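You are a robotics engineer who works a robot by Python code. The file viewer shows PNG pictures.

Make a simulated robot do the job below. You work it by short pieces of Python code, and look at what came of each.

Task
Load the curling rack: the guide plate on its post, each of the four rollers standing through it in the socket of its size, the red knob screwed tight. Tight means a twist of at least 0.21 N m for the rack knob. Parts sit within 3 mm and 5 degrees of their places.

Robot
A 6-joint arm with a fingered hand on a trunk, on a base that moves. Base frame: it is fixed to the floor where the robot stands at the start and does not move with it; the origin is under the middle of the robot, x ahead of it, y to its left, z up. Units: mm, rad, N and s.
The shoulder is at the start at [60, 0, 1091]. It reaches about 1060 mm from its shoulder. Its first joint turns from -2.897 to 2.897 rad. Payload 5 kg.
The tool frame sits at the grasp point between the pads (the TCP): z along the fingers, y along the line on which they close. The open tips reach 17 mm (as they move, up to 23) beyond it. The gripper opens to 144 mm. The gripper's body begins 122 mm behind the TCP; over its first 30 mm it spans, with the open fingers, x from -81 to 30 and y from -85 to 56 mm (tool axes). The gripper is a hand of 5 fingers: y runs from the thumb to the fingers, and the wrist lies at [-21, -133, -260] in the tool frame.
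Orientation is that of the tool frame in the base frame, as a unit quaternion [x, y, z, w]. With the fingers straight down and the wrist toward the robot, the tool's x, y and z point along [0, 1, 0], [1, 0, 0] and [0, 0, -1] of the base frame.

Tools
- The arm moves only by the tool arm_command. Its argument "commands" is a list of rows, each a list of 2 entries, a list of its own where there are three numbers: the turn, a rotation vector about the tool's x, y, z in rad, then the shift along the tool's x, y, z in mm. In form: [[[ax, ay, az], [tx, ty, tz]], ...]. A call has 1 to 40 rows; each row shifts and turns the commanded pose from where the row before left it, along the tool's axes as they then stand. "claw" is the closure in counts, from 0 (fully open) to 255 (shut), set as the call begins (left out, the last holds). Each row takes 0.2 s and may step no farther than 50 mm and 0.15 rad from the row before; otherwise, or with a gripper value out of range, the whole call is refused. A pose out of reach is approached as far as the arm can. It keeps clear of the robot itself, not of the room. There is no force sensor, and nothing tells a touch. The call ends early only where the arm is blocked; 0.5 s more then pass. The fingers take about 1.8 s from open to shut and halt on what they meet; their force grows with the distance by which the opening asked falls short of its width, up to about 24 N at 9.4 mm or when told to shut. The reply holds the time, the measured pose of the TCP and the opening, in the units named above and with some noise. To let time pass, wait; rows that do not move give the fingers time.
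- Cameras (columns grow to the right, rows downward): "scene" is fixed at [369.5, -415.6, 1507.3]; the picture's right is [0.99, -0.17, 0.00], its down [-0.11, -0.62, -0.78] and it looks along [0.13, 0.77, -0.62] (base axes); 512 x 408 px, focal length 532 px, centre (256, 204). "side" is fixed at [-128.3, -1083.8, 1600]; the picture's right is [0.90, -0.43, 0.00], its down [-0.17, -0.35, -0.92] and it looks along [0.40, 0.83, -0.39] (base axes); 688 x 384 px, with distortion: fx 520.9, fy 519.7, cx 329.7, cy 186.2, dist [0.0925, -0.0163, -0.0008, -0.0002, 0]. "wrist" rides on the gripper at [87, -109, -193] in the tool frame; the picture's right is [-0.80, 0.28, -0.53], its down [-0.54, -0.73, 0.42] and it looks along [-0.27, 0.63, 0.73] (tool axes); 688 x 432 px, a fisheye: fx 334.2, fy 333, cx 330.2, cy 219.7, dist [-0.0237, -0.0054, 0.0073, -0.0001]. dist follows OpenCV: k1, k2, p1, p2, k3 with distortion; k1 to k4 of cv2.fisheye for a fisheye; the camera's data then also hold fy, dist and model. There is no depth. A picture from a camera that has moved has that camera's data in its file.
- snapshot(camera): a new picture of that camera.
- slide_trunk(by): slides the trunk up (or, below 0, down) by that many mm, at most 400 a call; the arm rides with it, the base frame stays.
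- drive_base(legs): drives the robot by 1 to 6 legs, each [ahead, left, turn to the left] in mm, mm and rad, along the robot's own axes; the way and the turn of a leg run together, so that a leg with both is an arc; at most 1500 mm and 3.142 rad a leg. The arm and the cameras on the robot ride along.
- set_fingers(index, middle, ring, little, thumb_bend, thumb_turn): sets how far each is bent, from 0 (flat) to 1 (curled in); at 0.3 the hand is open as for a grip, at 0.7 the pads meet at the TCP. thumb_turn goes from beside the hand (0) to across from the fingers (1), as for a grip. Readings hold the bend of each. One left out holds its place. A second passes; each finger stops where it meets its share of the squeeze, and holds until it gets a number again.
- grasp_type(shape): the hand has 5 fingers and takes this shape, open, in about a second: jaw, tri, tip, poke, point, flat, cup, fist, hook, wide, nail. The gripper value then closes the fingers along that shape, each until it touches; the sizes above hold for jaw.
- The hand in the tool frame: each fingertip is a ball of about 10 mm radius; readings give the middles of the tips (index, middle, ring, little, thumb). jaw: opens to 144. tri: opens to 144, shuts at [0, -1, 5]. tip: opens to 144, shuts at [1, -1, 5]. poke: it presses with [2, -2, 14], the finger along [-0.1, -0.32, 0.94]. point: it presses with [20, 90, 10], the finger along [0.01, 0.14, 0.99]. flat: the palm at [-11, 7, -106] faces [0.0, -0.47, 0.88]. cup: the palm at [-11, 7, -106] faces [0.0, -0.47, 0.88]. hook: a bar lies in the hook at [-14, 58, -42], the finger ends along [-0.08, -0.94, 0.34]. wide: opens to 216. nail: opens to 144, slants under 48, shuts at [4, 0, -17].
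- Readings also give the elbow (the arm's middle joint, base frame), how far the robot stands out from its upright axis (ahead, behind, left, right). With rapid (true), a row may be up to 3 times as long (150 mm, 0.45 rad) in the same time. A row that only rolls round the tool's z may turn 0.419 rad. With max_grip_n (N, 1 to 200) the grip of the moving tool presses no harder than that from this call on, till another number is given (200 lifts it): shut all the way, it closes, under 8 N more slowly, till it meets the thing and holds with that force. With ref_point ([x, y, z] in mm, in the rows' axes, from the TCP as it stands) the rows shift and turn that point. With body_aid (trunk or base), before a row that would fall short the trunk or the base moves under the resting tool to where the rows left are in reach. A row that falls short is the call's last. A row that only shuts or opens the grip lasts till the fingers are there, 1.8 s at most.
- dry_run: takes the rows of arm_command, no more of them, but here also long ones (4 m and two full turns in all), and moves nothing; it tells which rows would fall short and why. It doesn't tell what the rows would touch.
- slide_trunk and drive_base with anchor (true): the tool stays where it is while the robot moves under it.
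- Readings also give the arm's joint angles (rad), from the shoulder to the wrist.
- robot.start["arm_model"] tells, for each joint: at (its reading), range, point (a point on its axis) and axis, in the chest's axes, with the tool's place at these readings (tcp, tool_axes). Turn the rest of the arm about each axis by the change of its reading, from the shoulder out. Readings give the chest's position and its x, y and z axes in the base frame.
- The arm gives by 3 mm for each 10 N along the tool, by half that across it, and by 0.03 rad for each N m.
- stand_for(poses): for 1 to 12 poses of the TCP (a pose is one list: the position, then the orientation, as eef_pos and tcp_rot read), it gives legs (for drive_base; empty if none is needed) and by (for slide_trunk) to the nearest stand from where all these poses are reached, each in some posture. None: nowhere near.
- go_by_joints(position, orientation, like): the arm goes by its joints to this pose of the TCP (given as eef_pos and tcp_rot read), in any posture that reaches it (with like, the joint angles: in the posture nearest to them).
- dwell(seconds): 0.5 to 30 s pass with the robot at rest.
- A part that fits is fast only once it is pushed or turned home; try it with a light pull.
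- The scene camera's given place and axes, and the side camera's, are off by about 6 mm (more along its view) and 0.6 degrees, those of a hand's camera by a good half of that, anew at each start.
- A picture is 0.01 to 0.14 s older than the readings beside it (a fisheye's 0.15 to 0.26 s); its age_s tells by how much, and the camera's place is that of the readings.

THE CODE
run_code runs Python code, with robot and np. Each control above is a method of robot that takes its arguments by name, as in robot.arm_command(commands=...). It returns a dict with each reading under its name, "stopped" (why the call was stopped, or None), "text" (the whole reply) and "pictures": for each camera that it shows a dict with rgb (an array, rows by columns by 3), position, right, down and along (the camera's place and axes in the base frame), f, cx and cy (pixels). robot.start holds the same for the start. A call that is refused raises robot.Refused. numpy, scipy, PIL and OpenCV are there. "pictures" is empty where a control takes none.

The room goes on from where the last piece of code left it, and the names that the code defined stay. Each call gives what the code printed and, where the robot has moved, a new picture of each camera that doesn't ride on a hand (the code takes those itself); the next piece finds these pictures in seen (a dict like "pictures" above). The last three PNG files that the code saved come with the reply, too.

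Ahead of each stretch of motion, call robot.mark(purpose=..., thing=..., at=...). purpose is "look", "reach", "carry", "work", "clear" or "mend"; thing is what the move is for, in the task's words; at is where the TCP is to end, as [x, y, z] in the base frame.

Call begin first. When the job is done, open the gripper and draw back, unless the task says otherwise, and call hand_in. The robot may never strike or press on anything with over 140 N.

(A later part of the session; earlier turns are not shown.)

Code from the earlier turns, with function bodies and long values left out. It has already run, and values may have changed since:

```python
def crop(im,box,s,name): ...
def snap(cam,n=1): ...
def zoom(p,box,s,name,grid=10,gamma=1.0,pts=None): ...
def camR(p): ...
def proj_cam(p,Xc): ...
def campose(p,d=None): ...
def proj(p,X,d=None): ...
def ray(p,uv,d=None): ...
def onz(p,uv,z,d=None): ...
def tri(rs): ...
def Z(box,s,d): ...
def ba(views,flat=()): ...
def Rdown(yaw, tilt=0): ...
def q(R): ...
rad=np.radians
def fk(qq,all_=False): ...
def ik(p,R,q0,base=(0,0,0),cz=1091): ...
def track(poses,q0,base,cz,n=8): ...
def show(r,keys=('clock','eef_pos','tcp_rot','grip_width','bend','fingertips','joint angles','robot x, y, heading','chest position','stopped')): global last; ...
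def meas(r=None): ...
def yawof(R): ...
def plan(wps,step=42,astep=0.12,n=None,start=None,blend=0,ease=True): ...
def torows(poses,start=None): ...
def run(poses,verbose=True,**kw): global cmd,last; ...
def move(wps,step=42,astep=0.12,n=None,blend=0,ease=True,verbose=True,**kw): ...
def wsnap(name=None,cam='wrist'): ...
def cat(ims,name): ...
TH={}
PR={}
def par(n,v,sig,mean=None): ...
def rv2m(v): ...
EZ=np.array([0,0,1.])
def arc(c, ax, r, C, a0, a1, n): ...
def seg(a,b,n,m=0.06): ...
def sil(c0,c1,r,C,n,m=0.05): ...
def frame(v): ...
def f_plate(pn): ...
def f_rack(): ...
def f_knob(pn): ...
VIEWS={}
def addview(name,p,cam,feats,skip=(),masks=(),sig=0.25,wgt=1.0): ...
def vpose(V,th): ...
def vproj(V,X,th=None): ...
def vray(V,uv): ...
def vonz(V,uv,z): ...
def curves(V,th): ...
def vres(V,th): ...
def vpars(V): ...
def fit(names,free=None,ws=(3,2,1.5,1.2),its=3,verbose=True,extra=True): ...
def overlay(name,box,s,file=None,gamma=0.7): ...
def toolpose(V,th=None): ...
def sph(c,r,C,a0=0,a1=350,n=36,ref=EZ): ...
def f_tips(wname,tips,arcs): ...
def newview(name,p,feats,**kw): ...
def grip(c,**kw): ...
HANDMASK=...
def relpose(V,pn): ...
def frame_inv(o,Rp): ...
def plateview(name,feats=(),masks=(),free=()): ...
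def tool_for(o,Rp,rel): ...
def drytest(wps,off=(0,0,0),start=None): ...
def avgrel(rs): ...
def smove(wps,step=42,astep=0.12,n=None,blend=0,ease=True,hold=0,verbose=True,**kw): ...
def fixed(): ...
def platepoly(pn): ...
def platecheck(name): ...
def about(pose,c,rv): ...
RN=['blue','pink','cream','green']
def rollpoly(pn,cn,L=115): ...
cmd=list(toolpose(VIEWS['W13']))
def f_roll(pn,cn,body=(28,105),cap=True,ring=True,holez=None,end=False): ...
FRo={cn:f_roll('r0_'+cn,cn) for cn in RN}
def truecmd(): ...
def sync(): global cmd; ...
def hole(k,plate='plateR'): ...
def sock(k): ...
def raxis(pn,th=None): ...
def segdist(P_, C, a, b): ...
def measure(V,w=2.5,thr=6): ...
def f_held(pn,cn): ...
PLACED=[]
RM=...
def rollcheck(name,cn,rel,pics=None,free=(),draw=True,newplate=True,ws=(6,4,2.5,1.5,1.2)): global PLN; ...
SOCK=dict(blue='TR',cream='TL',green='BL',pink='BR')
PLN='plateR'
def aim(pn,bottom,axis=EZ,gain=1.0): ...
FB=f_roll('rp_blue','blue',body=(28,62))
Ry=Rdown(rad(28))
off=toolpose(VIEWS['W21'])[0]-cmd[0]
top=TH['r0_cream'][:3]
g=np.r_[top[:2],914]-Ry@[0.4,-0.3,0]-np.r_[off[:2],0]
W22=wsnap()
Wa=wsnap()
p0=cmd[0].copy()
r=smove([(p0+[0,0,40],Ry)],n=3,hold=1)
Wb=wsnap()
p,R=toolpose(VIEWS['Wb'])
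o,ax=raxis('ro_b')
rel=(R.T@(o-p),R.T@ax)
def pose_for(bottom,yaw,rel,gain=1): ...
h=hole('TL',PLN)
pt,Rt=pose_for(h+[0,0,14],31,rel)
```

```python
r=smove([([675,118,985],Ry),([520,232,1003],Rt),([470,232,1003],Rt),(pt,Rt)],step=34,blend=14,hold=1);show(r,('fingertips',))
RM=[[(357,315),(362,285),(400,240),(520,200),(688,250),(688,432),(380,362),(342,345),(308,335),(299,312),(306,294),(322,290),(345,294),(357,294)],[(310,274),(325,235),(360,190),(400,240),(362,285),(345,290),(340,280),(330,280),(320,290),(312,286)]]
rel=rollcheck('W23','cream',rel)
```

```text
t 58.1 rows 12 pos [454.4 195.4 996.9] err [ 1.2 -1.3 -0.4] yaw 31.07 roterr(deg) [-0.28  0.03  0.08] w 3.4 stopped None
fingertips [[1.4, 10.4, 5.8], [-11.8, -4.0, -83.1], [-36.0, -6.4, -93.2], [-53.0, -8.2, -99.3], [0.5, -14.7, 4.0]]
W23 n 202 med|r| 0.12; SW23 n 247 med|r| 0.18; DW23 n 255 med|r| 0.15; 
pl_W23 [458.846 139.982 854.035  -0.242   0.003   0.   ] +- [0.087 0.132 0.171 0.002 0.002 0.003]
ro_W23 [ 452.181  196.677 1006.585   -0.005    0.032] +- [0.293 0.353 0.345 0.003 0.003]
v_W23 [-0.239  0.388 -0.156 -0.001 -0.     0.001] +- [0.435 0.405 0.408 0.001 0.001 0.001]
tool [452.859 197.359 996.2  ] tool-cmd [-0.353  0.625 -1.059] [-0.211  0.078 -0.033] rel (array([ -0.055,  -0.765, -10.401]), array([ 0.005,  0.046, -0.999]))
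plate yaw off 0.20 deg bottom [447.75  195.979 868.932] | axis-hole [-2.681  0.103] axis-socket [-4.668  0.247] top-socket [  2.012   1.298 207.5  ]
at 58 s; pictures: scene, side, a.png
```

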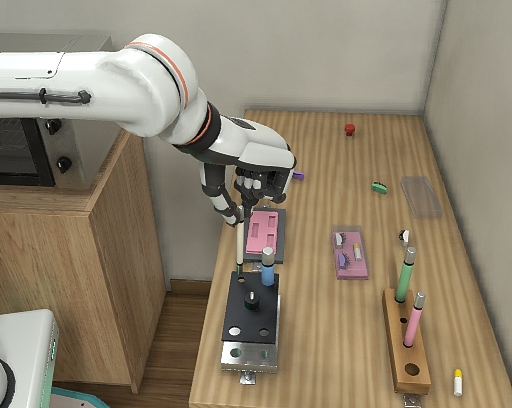

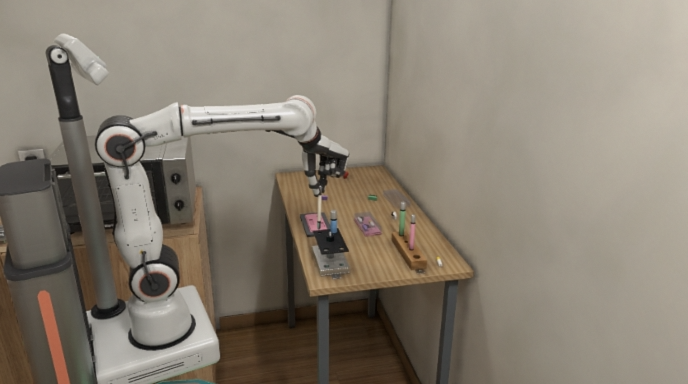

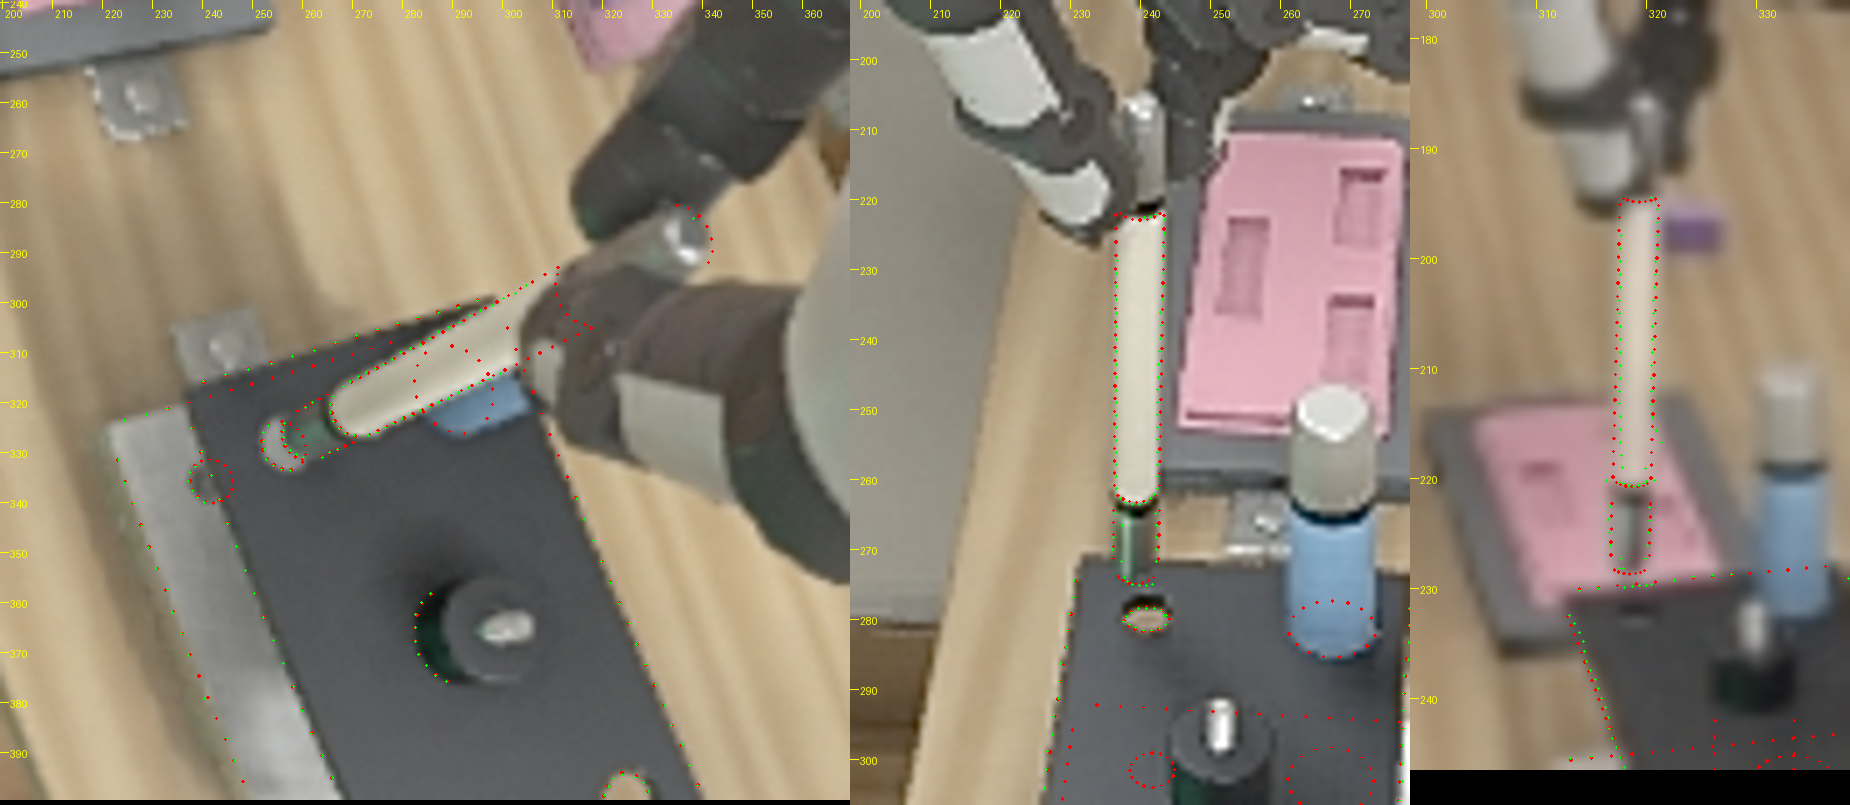

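```python
h=hole('TL',PLN)
r=smove([aim('ro_W23',h+[0,0,3.5])],n=3,hold=1)
rel=rollcheck('W24','cream',rel)
```

```text
t 59.0 rows 4 pos [451.3 194.7 986.9] err [ 0.  -1.2  0.8] yaw 31.17 roterr(deg) [-0.31  0.01  0.15] w 3.4 stopped None
W24 n 204 med|r| 0.16; SW24 n 239 med|r| 0.19; DW24 n 253 med|r| 0.16; 
pl_W24 [458.75  140.015 853.909  -0.241   0.002  -0.001] +- [0.088 0.131 0.178 0.002 0.003 0.003]
ro_W24 [449.437 195.688 995.871  -0.001  -0.004] +- [0.323 0.333 0.335 0.003 0.004]
v_W24 [-0.371 -1.304 -1.52  -0.    -0.002  0.001] +- [0.433 0.404 0.41  0.001 0.001 0.001]
tool [450.269 196.471 986.838] tool-cmd [-1.017  0.566  0.719] [-0.293  0.092  0.041] rel (array([-0.204, -0.707, -9.076]), array([ 0.008,  0.042, -0.999]))
plate yaw off 0.23 deg bottom [450.056 195.514 858.146] | axis-hole [ 0.243 -0.321] axis-socket [0.152 0.06 ] top-socket [ -0.732   0.31  196.786]
at 59 s; pictures: scene, side, a.png
```

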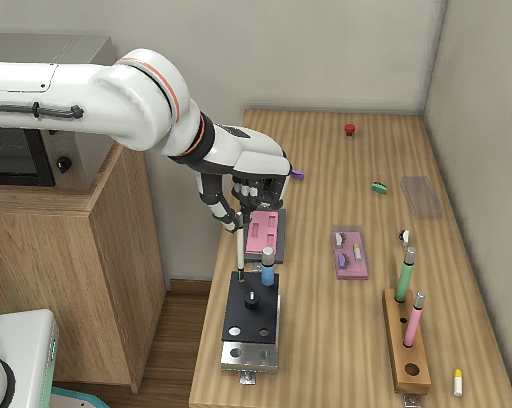

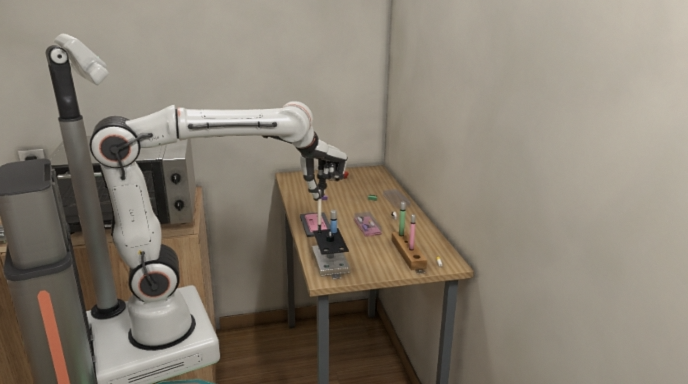

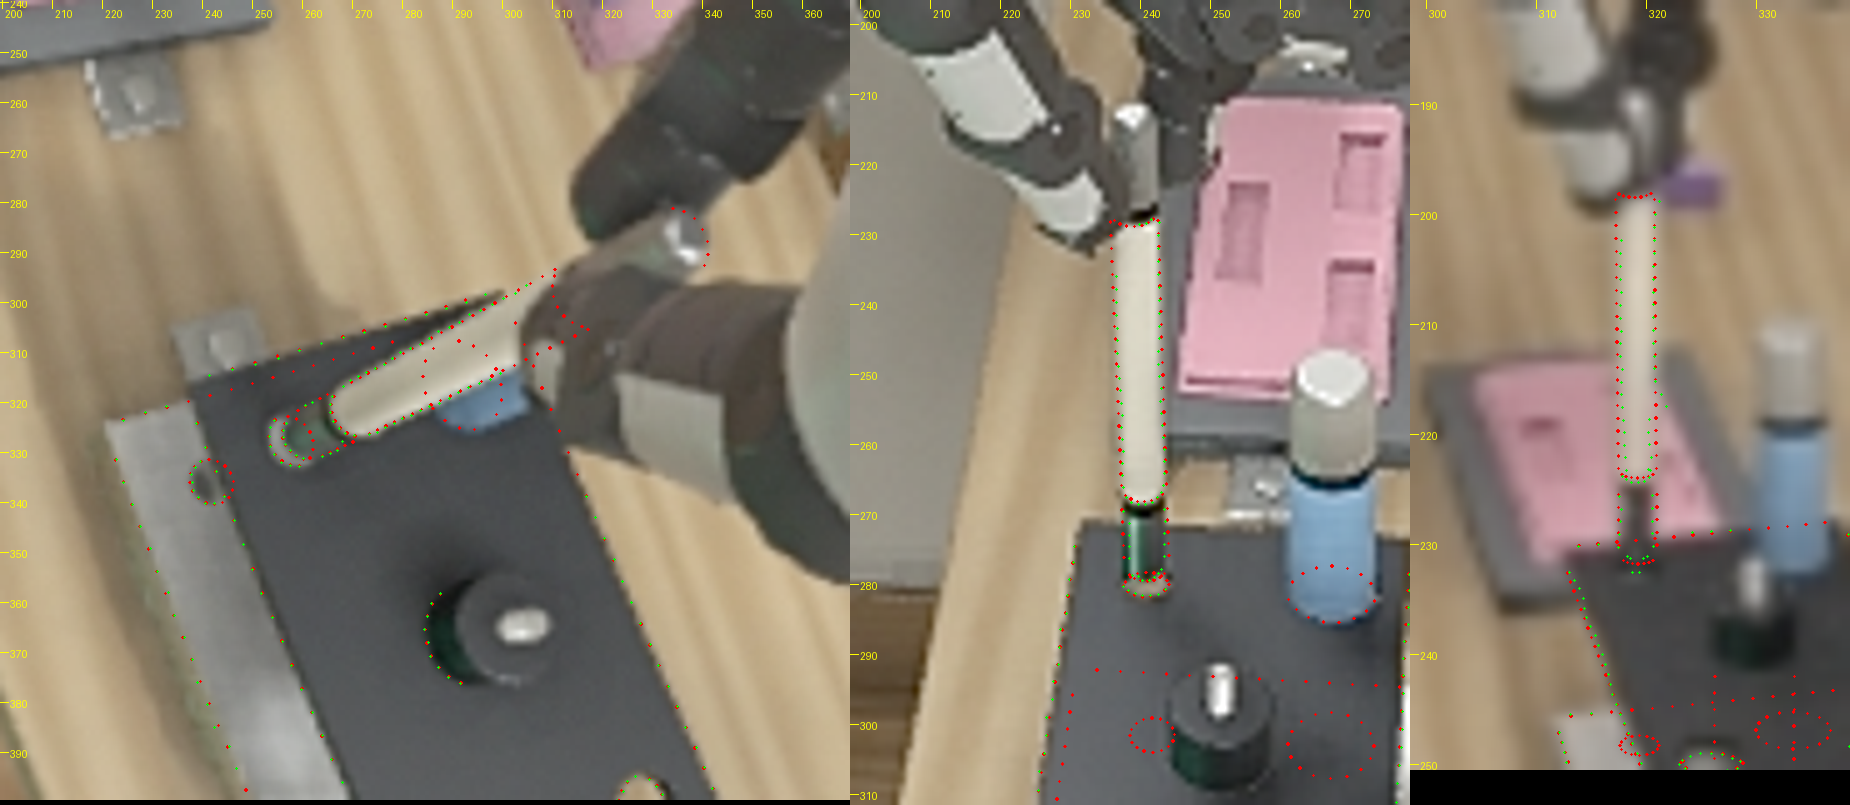

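```python
h=hole('TL',PLN);s_=sock('TL')
r=smove([aim('ro_W24',h+[0.1,-0.2,1],gain=0.5),aim('ro_W24',h+[0.2,-0.2,-10],gain=0.5),aim('ro_W24',s_+[0,0,4],gain=0.5)],step=10,hold=1)
rel2=rollcheck('W25','cream',rel)
```

```text
t 60.8 rows 8 pos [452.6 196.1 930.9] err [ 0.9  0.4 -0.2] yaw 31.17 roterr(deg) [ 0.11 -0.24  0.16] w 3.4 stopped None
W25 n 160 med|r| 0.13; SW25 n 191 med|r| 0.15; DW25 n 216 med|r| 0.14; 
pl_W25 [458.822 140.059 853.866  -0.241   0.003   0.001] +- [0.09  0.124 0.182 0.002 0.003 0.003]
ro_W25 [450.258 195.652 936.453   0.002   0.009] +- [0.256 0.3   0.428 0.004 0.003]
v_W25 [-0.342 -0.778 -1.534 -0.    -0.     0.001] +- [0.4   0.379 0.363 0.001 0.001 0.001]
tool [450.735 196.27  931.309] tool-cmd [-0.952  0.581  0.255] [ 0.015 -0.138  0.013] rel (array([-0.24 , -0.47 , -5.177]), array([ 0.002,  0.056, -0.998]))
plate yaw off 0.22 deg bottom [449.092 195.943 798.732] | axis-hole [-0.351 -0.048] axis-socket [-1.074  0.564] top-socket [  0.089   0.273 137.368]
at 61 s; pictures: scene, side, a.png
```

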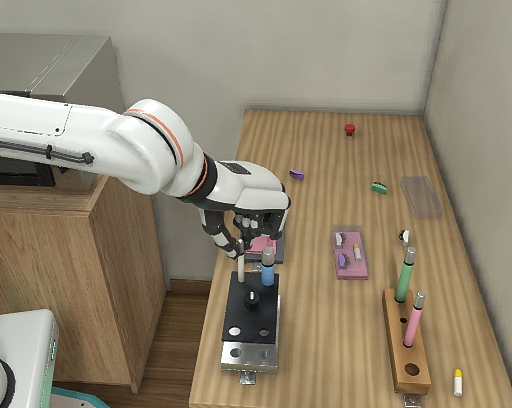

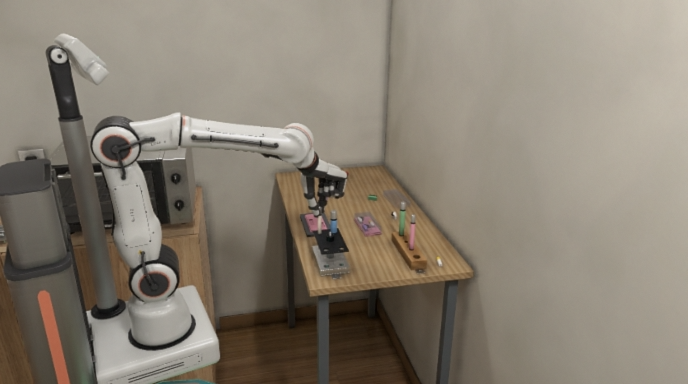

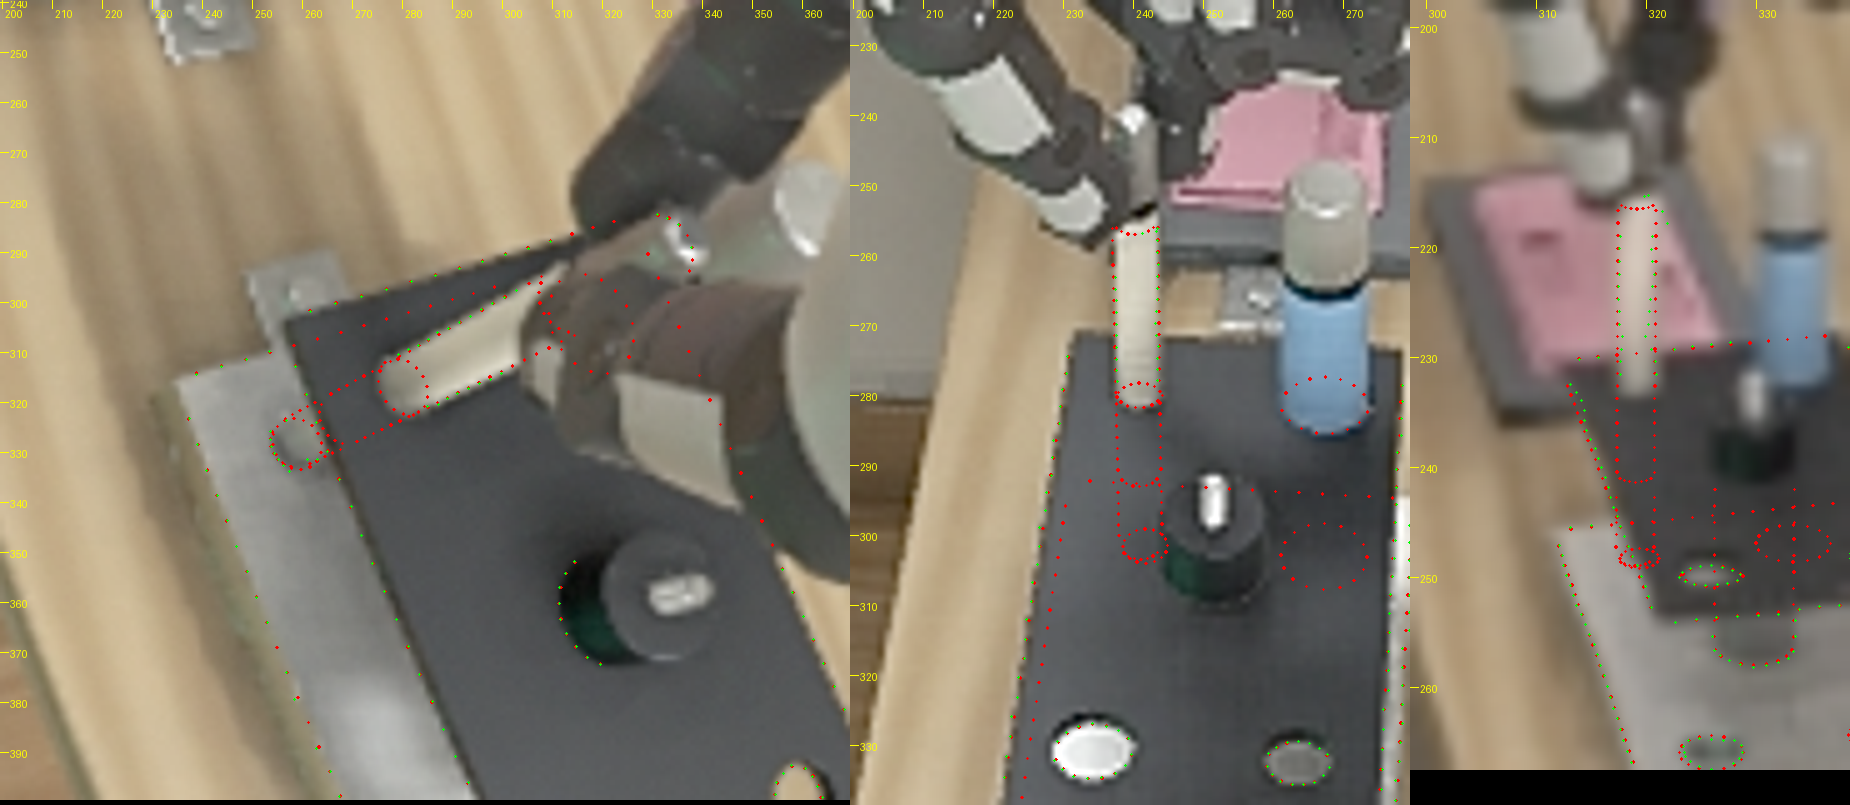

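```python
p0=cmd[0]+[0.2,-0.1,0]
r=run([(p0+[0,0,-d],cmd[1]) for d in(3,6,10,15,18,18)])
Wa=wsnap();Sa,Da=fixed()
cat([zoom(VIEWS['W25']['p'],(240,260,370,350),5,None,gamma=0.7),zoom(Wa,(240,260,370,350),5,None,gamma=0.7),zoom(Sa,(215,225,285,300),7,None,gamma=0.7)],'a.png')
```

```text
t 62.3 rows 6 pos [452.5 196.3 913.3] err [0.6 0.7 0.2] yaw 31.01 roterr(deg) [ 0.12 -0.24 -0.  ] w 3.4 stopped None
at 62 s; pictures: scene, side, a.png
```

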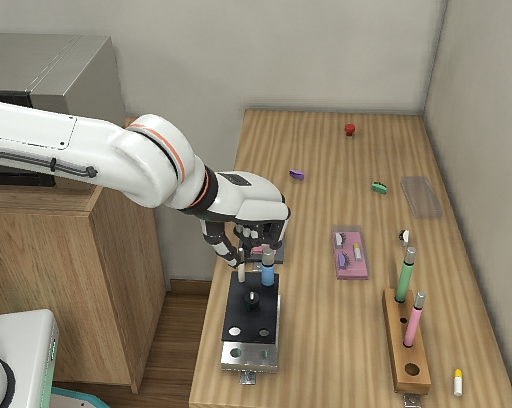

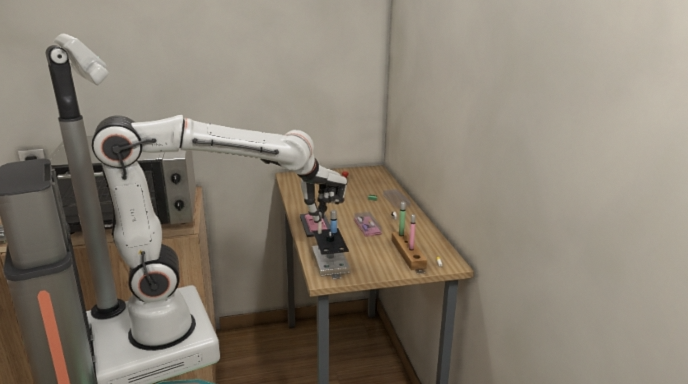

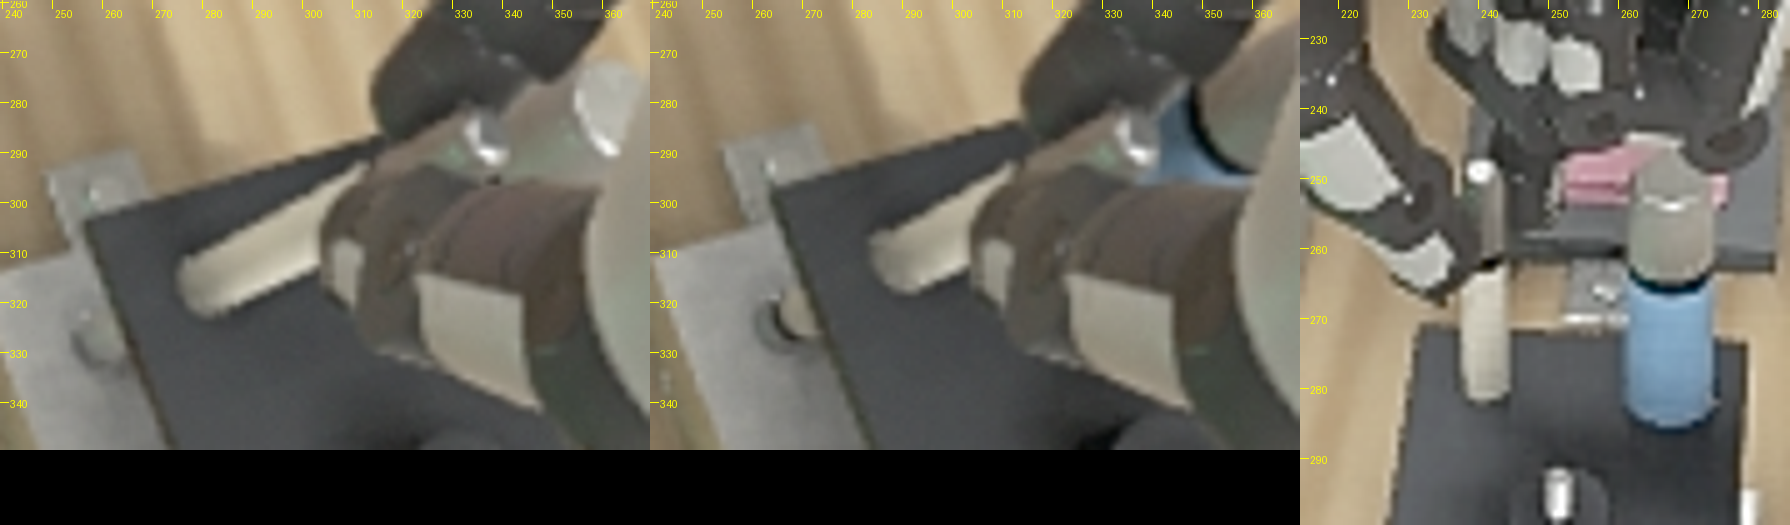

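```python
def release_and_reach(cn_prev,cn,claw=200,off=np.array([-1.1,1.2,0]),yaw=28):
    Ry=Rdown(rad(yaw))
    robot.mark(purpose='clear',thing=cn_prev+' roller',at=(cmd[0]+[0,0,45]).round().tolist())
    p0=cmd[0].copy();R0=cmd[1].copy()
    r=run([(p0,R0)]*2+[(p0+[0,0,6],R0),(p0+[0,0,22],R0),(p0+[0,0,40],R0)],claw=claw)
    top=TH['r0_'+cn][:3]; g=np.r_[top[:2],914]-Ry@[0.4,-0.5,0]-off
    robot.mark(purpose='reach',thing=cn+' roller',at=g.round().tolist())
    pics=(wsnap(),fixed())
    d=(g-p0)*[1,1,0];d/=np.linalg.norm(d)
    r=smove([(p0+d*30+[0,0,50],R0),(g-d*22+[0,0,50],Ry),(g+[0,0,32],Ry),(g,Ry)],step=36,blend=8,hold=1)
    return pics
sync()
picsC=release_and_reach('cream','pink')
def checkgrasp(name,cn,vis):
    W=wsnap()
    newview(name,W,[FRo[c] for c in vis],masks=[HANDMASK[0],[(310,262),(320,225),(360,190),(400,240),(362,285),(345,285),(320,283)]])
    fit([name],free=['v_'+name],extra=False)
    p,R=toolpose(VIEWS[name]);print(p,p-cmd[0],'roller top in tool',R.T@(TH['r0_'+cn][:3]-p),last['fingertips'])
    return overlay(name,(200,190,400,380),5)
A=checkgrasp('W26','pink',['pink','green'])
S9,D9=fixed()
par('rp_cream',np.r_[sock('TL')[:2],922,0,0],[1,1,6,.005,.005]);FC=f_roll('rp_cream','cream',body=(28,62))
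addview('S9',picsC[1][0],'scene',[FC,FB]);addview('D9',picsC[1][1],'side',[FC,FB],sig=.4)
fit(['S9','D9'],free=['rp_cream'],ws=(3,2,1.5,1.2),extra=False)
cat([A,overlay('S9',(225,225,305,350),7)],'a.png')
```

```text
t 64.8 rows 5 pos [451.7 197.2 951.7] err [-0.7  1.4 -1. ] yaw 31.01 roterr(deg) [-0.03 -0.29  0.01] w 31.7 stopped None
t 67.9 rows 11 pos [692.5  55.7 915. ] err [-0.6 -0.5  1. ] yaw 27.90 roterr(deg) [ 0.1  -0.06 -0.1 ] w 31.7 stopped None
W26 n 101 med|r| 0.11; 
[691.844  56.603 915.487] [-1.279  0.397  1.487] roller top in tool [ 1.011  0.05  -7.023] [[0.4, 25.9, 5.4], [-11.9, -5.3, -67.0], [-34.4, -9.3, -79.6], [-52.2, -12.0, -88.1], [0.1, -26.8, 4.3]]
S9 n 125 med|r| 0.18; D9 n 118 med|r| 0.20; 
rp_cream [449.856 195.754 922.191   0.001   0.001] +- [0.221 0.713 0.711 0.005 0.004]
at 68 s; pictures: scene, side, a.png
```

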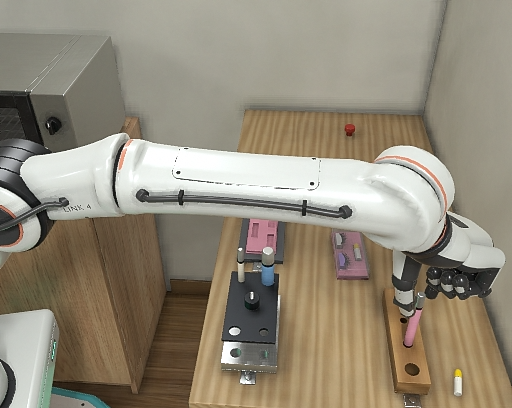

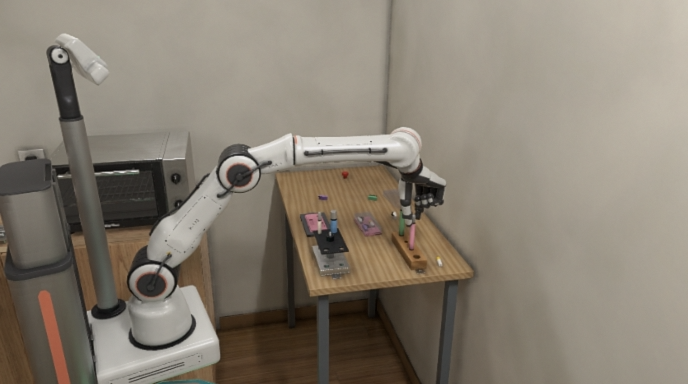

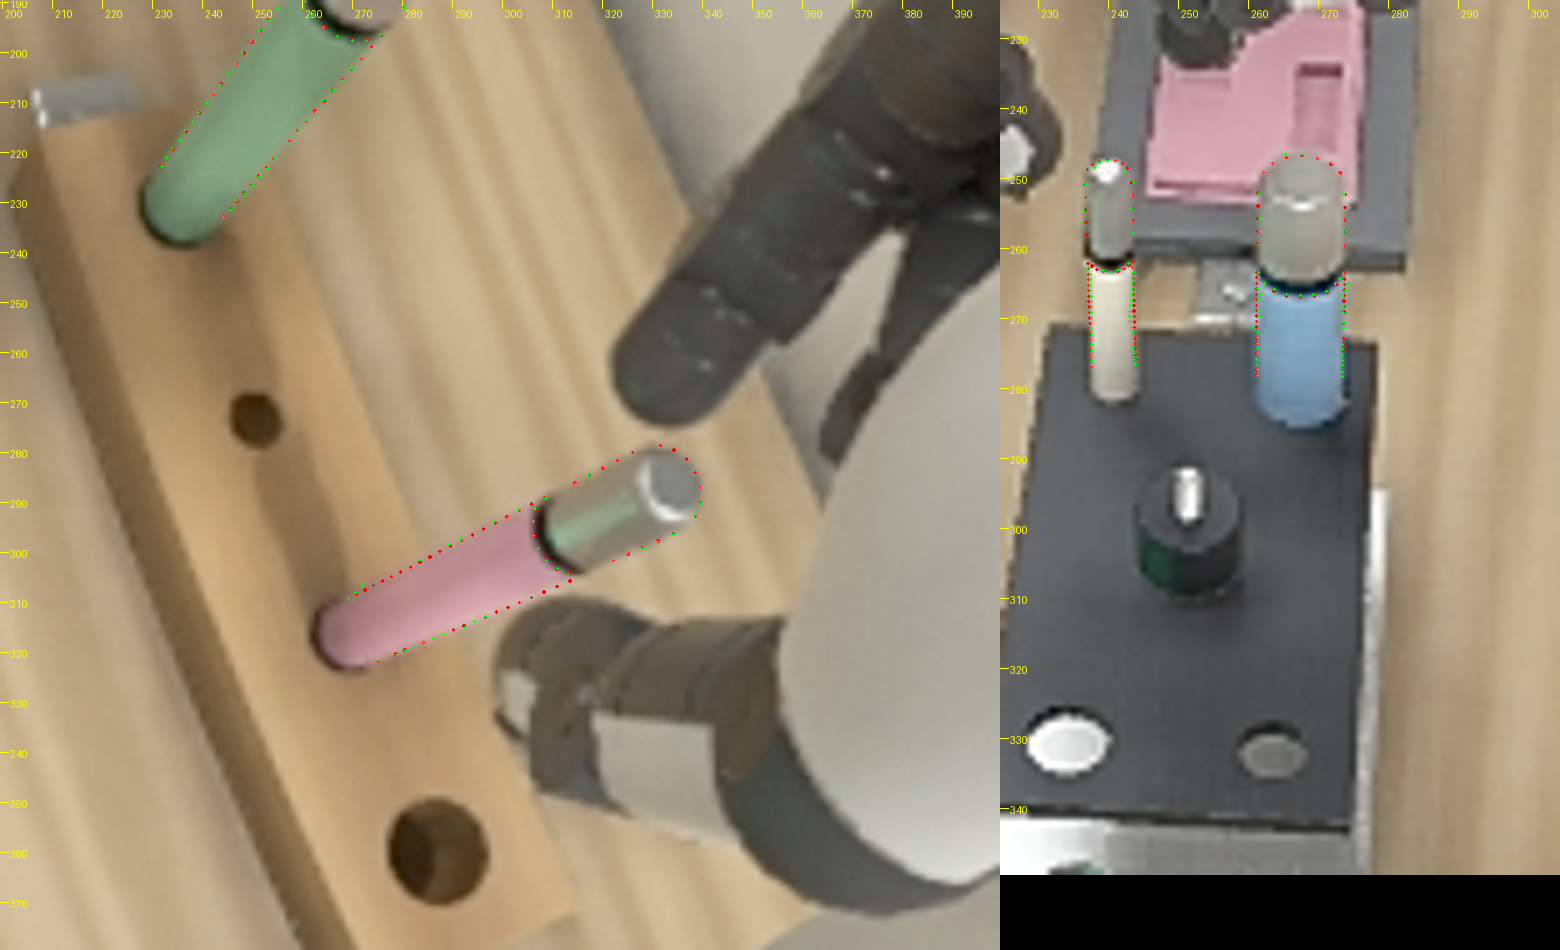

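```python
PLACED.append(('rp_cream','cream'))
def pick_and_carry(cn,rel,via=(),force=11,hgt=14):
    r=run([tuple(cmd)]*5,claw=255,max_grip_n=force);print(r['fingertips'])
    w=r['grip_width']; assert 2<w<20,w
    h=hole(SOCK[cn],PLN);pt,Rt=pose_for(h+[0,0,hgt],31,rel);pt=pt-[-0.7,0.6,0]
    robot.mark(purpose='carry',thing=cn+' roller',at=np.r_[pt[:2],914].round().tolist())
    p0=cmd[0].copy();R0=cmd[1].copy();first=np.array(via[0] if via else pt);d=(first-p0)*[1,1,0];d/=np.linalg.norm(d)
    a=plan([(p0+[0,0,30],R0)],n=2,ease=False);a=[(p0+[0,0,9],R0),(p0+[0,0,28],R0)]
    b=plan([(p0+[0,0,55],R0),(p0+d*35+[0,0,84],R0)]+[(v,Rt) for v in via]+[(pt,Rt)],step=34,blend=12,start=a[-1]);poses=a+b+[b[-1]]
    t=robot.dry_run(commands=torows(poses))['text'].split('\n')[0]; assert t.startswith('every'),t
    return run(poses)
rel=(np.array([0.6,-0.5,-7.3]),np.array([0.005,0.035,-1.]))
r=pick_and_carry('pink',rel);print(r['fingertips'])
rel=rollcheck('W27','pink',rel)
```

```text
t 70.1 rows 5 pos [692.6  55.7 914.8] err [-0.5 -0.5  0.8] yaw 27.90 roterr(deg) [ 0.1  -0.06 -0.1 ] w 7.9 stopped None
[[1.5, 11.8, 6.1], [-12.0, -5.5, -81.2], [-35.4, -8.3, -91.7], [-52.2, -8.2, -99.5], [0.6, -17.6, 4.1]]
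t 73.4 rows 12 pos [470.4  83.9 999.4] err [0.9 0.2 1.2] yaw 30.92 roterr(deg) [-0.28  0.08 -0.08] w 7.9 stopped None
[[1.5, 11.8, 6.1], [-12.3, -2.7, -82.9], [-35.2, -6.1, -92.7], [-51.6, -7.5, -100.3], [0.6, -17.6, 4.1]]
W27 n 199 med|r| 0.16; SW27 n 230 med|r| 0.17; DW27 n 232 med|r| 0.18; 
pl_W27 [458.918 140.055 853.925  -0.242   0.003   0.002] +- [0.088 0.132 0.194 0.002 0.003 0.004]
ro_W27 [ 465.951   83.269 1008.187    0.024   -0.022] +- [0.244 0.336 0.314 0.003 0.003]
v_W27 [ 0.213  0.26  -1.244 -0.001 -0.001 -0.001] +- [0.41  0.409 0.408 0.001 0.001 0.001]
tool [468.381  84.521 998.844] tool-cmd [-1.122  0.798  0.601] [-0.29   0.166 -0.155] rel (array([ 0.191, -2.447, -9.42 ]), array([-0.007, -0.002, -1.   ]))
plate yaw off 0.16 deg bottom [469.002  86.597 870.535] | axis-hole [1.471 2.598] axis-socket [2.896 4.471] top-socket [ -1.74   -0.584 209.102]
at 73 s; pictures: scene, side, a.png
```

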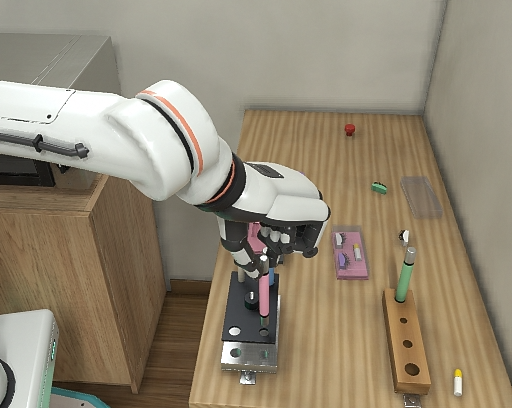

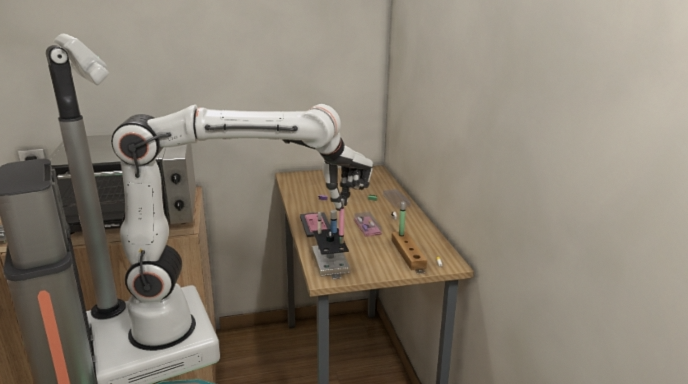

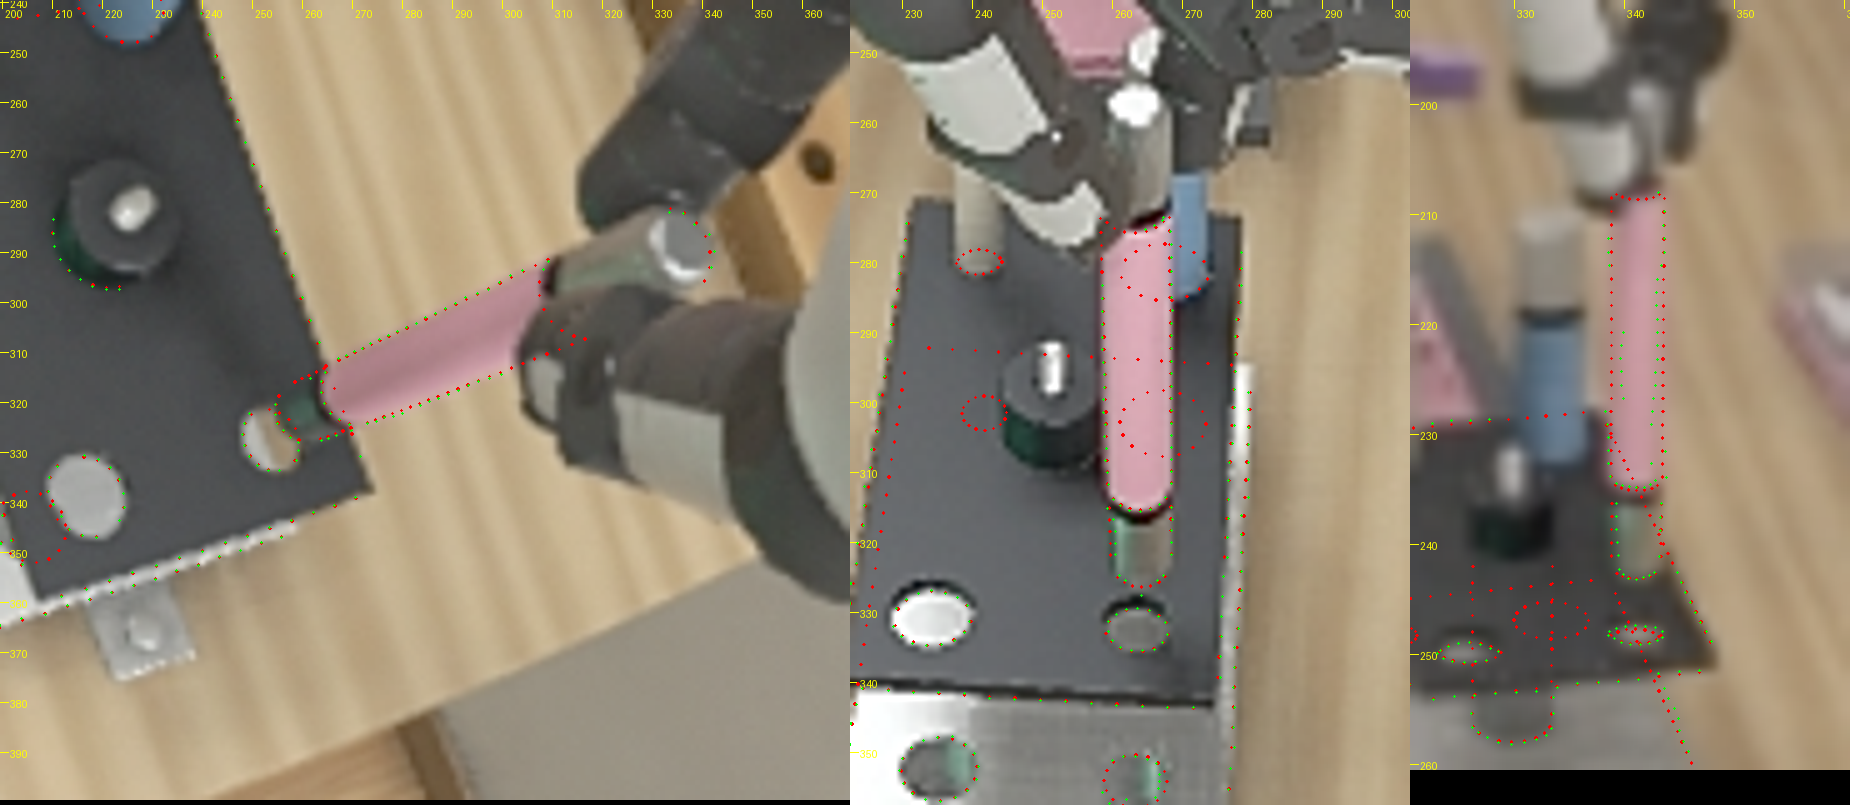

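```python
h=hole('BR',PLN)
r=smove([aim('ro_W27',h+[0,-0.2,3.5])],n=3,hold=1)
rel=rollcheck('W28','pink',rel,ws=(3,2,1.5,1.2))
```

```text
t 74.3 rows 4 pos [470.9  84.2 985.7] err [-0.3 -0.2  0.8] yaw 30.92 roterr(deg) [-0.12 -0.1  -0.08] w 7.9 stopped None
W28 n 179 med|r| 0.14; SW28 n 217 med|r| 0.16; DW28 n 220 med|r| 0.16; 
pl_W28 [458.902 140.015 853.804  -0.242   0.002   0.005] +- [0.093 0.168 0.207 0.002 0.003 0.004]
ro_W28 [468.77   85.634 994.354   0.001  -0.007] +- [0.238 0.326 0.316 0.003 0.003]
v_W28 [-0.041 -0.561 -1.625  0.001 -0.     0.001] +- [0.412 0.408 0.417 0.001 0.001 0.001]
tool [470.694  86.15  986.761] tool-cmd [-0.54   1.732  1.82 ] [-0.009 -0.163 -0.2  ] rel (array([ 0.497, -1.872, -7.607]), array([-0.003, -0.001, -1.   ]))
plate yaw off 0.17 deg bottom [469.805  85.754 856.631] | axis-hole [1.929 1.39 ] axis-socket [2.546 1.952] top-socket [  1.079   1.781 195.269]
at 74 s; pictures: scene, side, a.png
```

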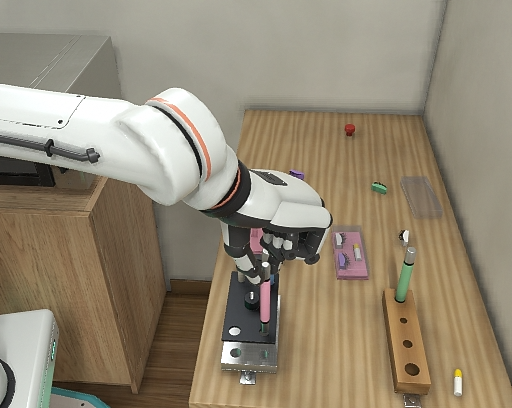

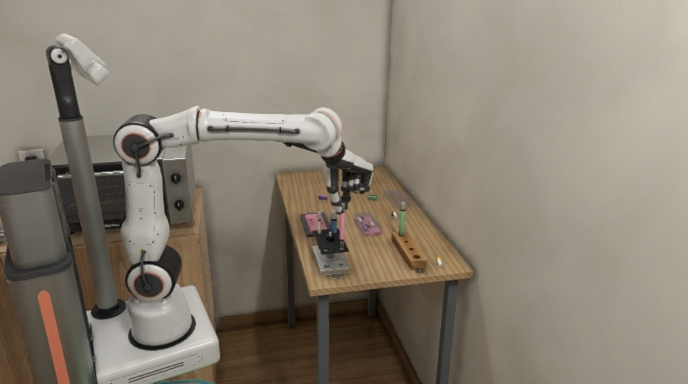

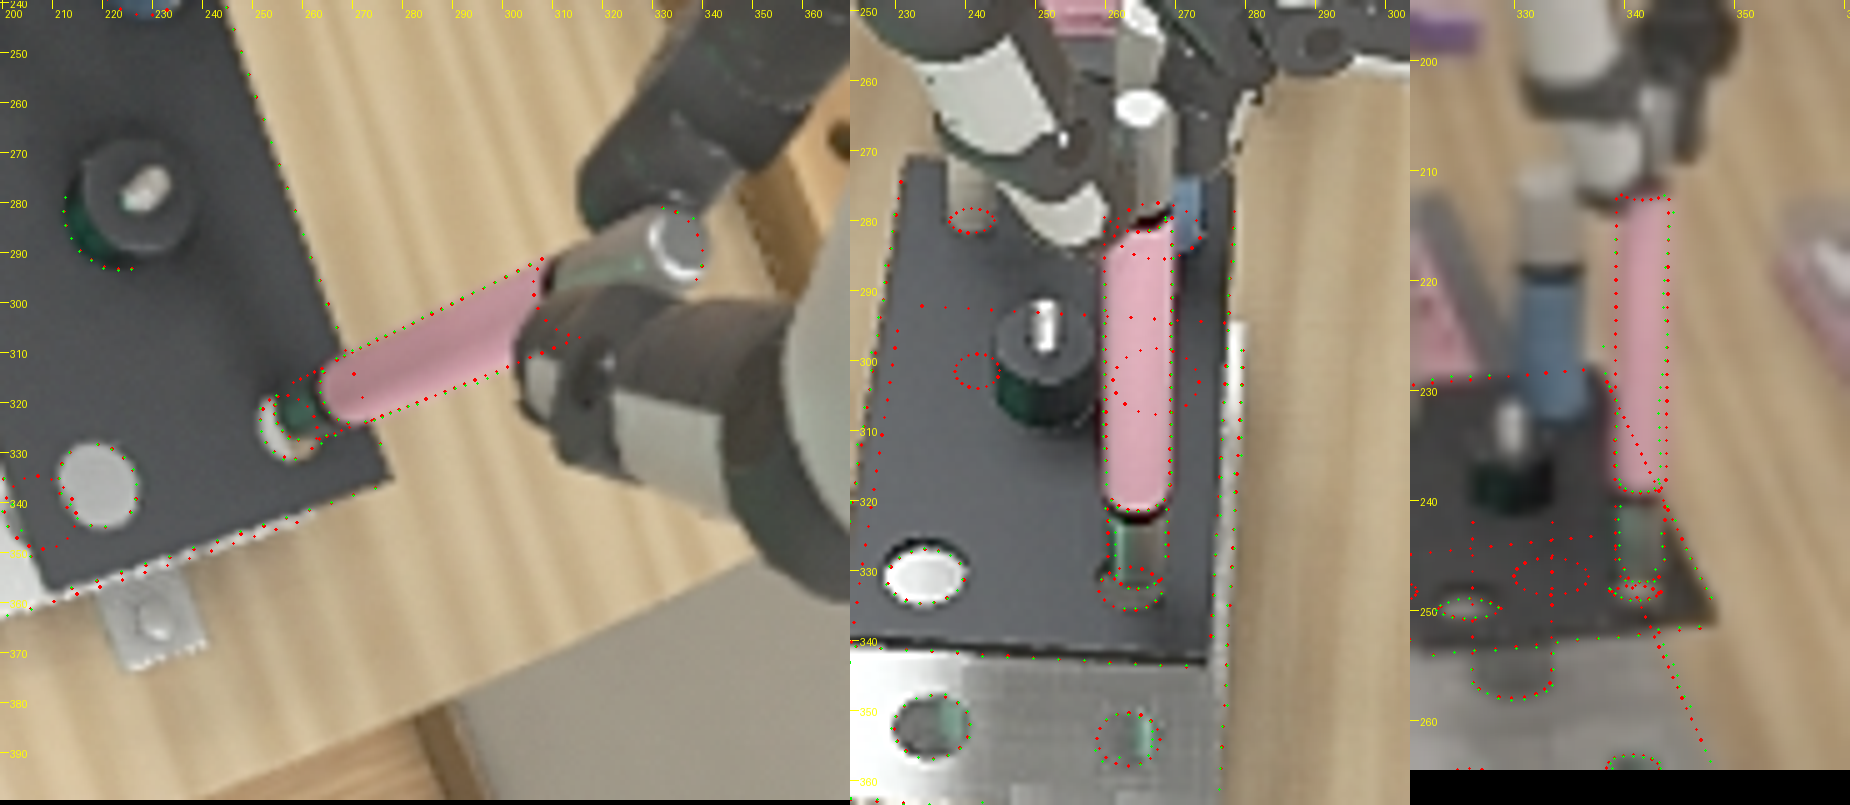

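```python
h=hole('BR',PLN)
ps=aim('ro_W28',h+[0,0,2.5],gain=0.7)
r=run([ps,ps])
rel=rollcheck('W29','pink',rel,ws=(3,2,1.5,1.2))
```

```text
t 74.8 rows 2 pos [470.6  82.1 984.9] err [ 0.6 -1.   0.4] yaw 30.92 roterr(deg) [ 0.2   0.1  -0.08] w 7.9 stopped None
W29 n 185 med|r| 0.17; SW29 n 216 med|r| 0.18; DW29 n 216 med|r| 0.17; 
pl_W29 [458.881 139.809 853.933  -0.244   0.002   0.005] +- [0.095 0.163 0.207 0.002 0.003 0.004]
ro_W29 [467.387  84.266 994.321   0.004  -0.004] +- [0.238 0.347 0.339 0.003 0.003]
v_W29 [-0.085 -0.866  0.088  0.002  0.001  0.001] +- [0.412 0.415 0.407 0.001 0.001 0.001]
tool [470.643  84.835 984.483] tool-cmd [0.641 1.727 0.032] [ 0.148 -0.136 -0.185] rel (array([ 1.168, -3.067, -9.845]), array([-0.003, -0.004, -1.   ]))
plate yaw off 0.08 deg bottom [467.983  84.848 856.597] | axis-hole [0.206 0.714] axis-socket [0.541 1.238] top-socket [ -0.304   0.413 195.236]
at 75 s; pictures: scene, side, a.png
```

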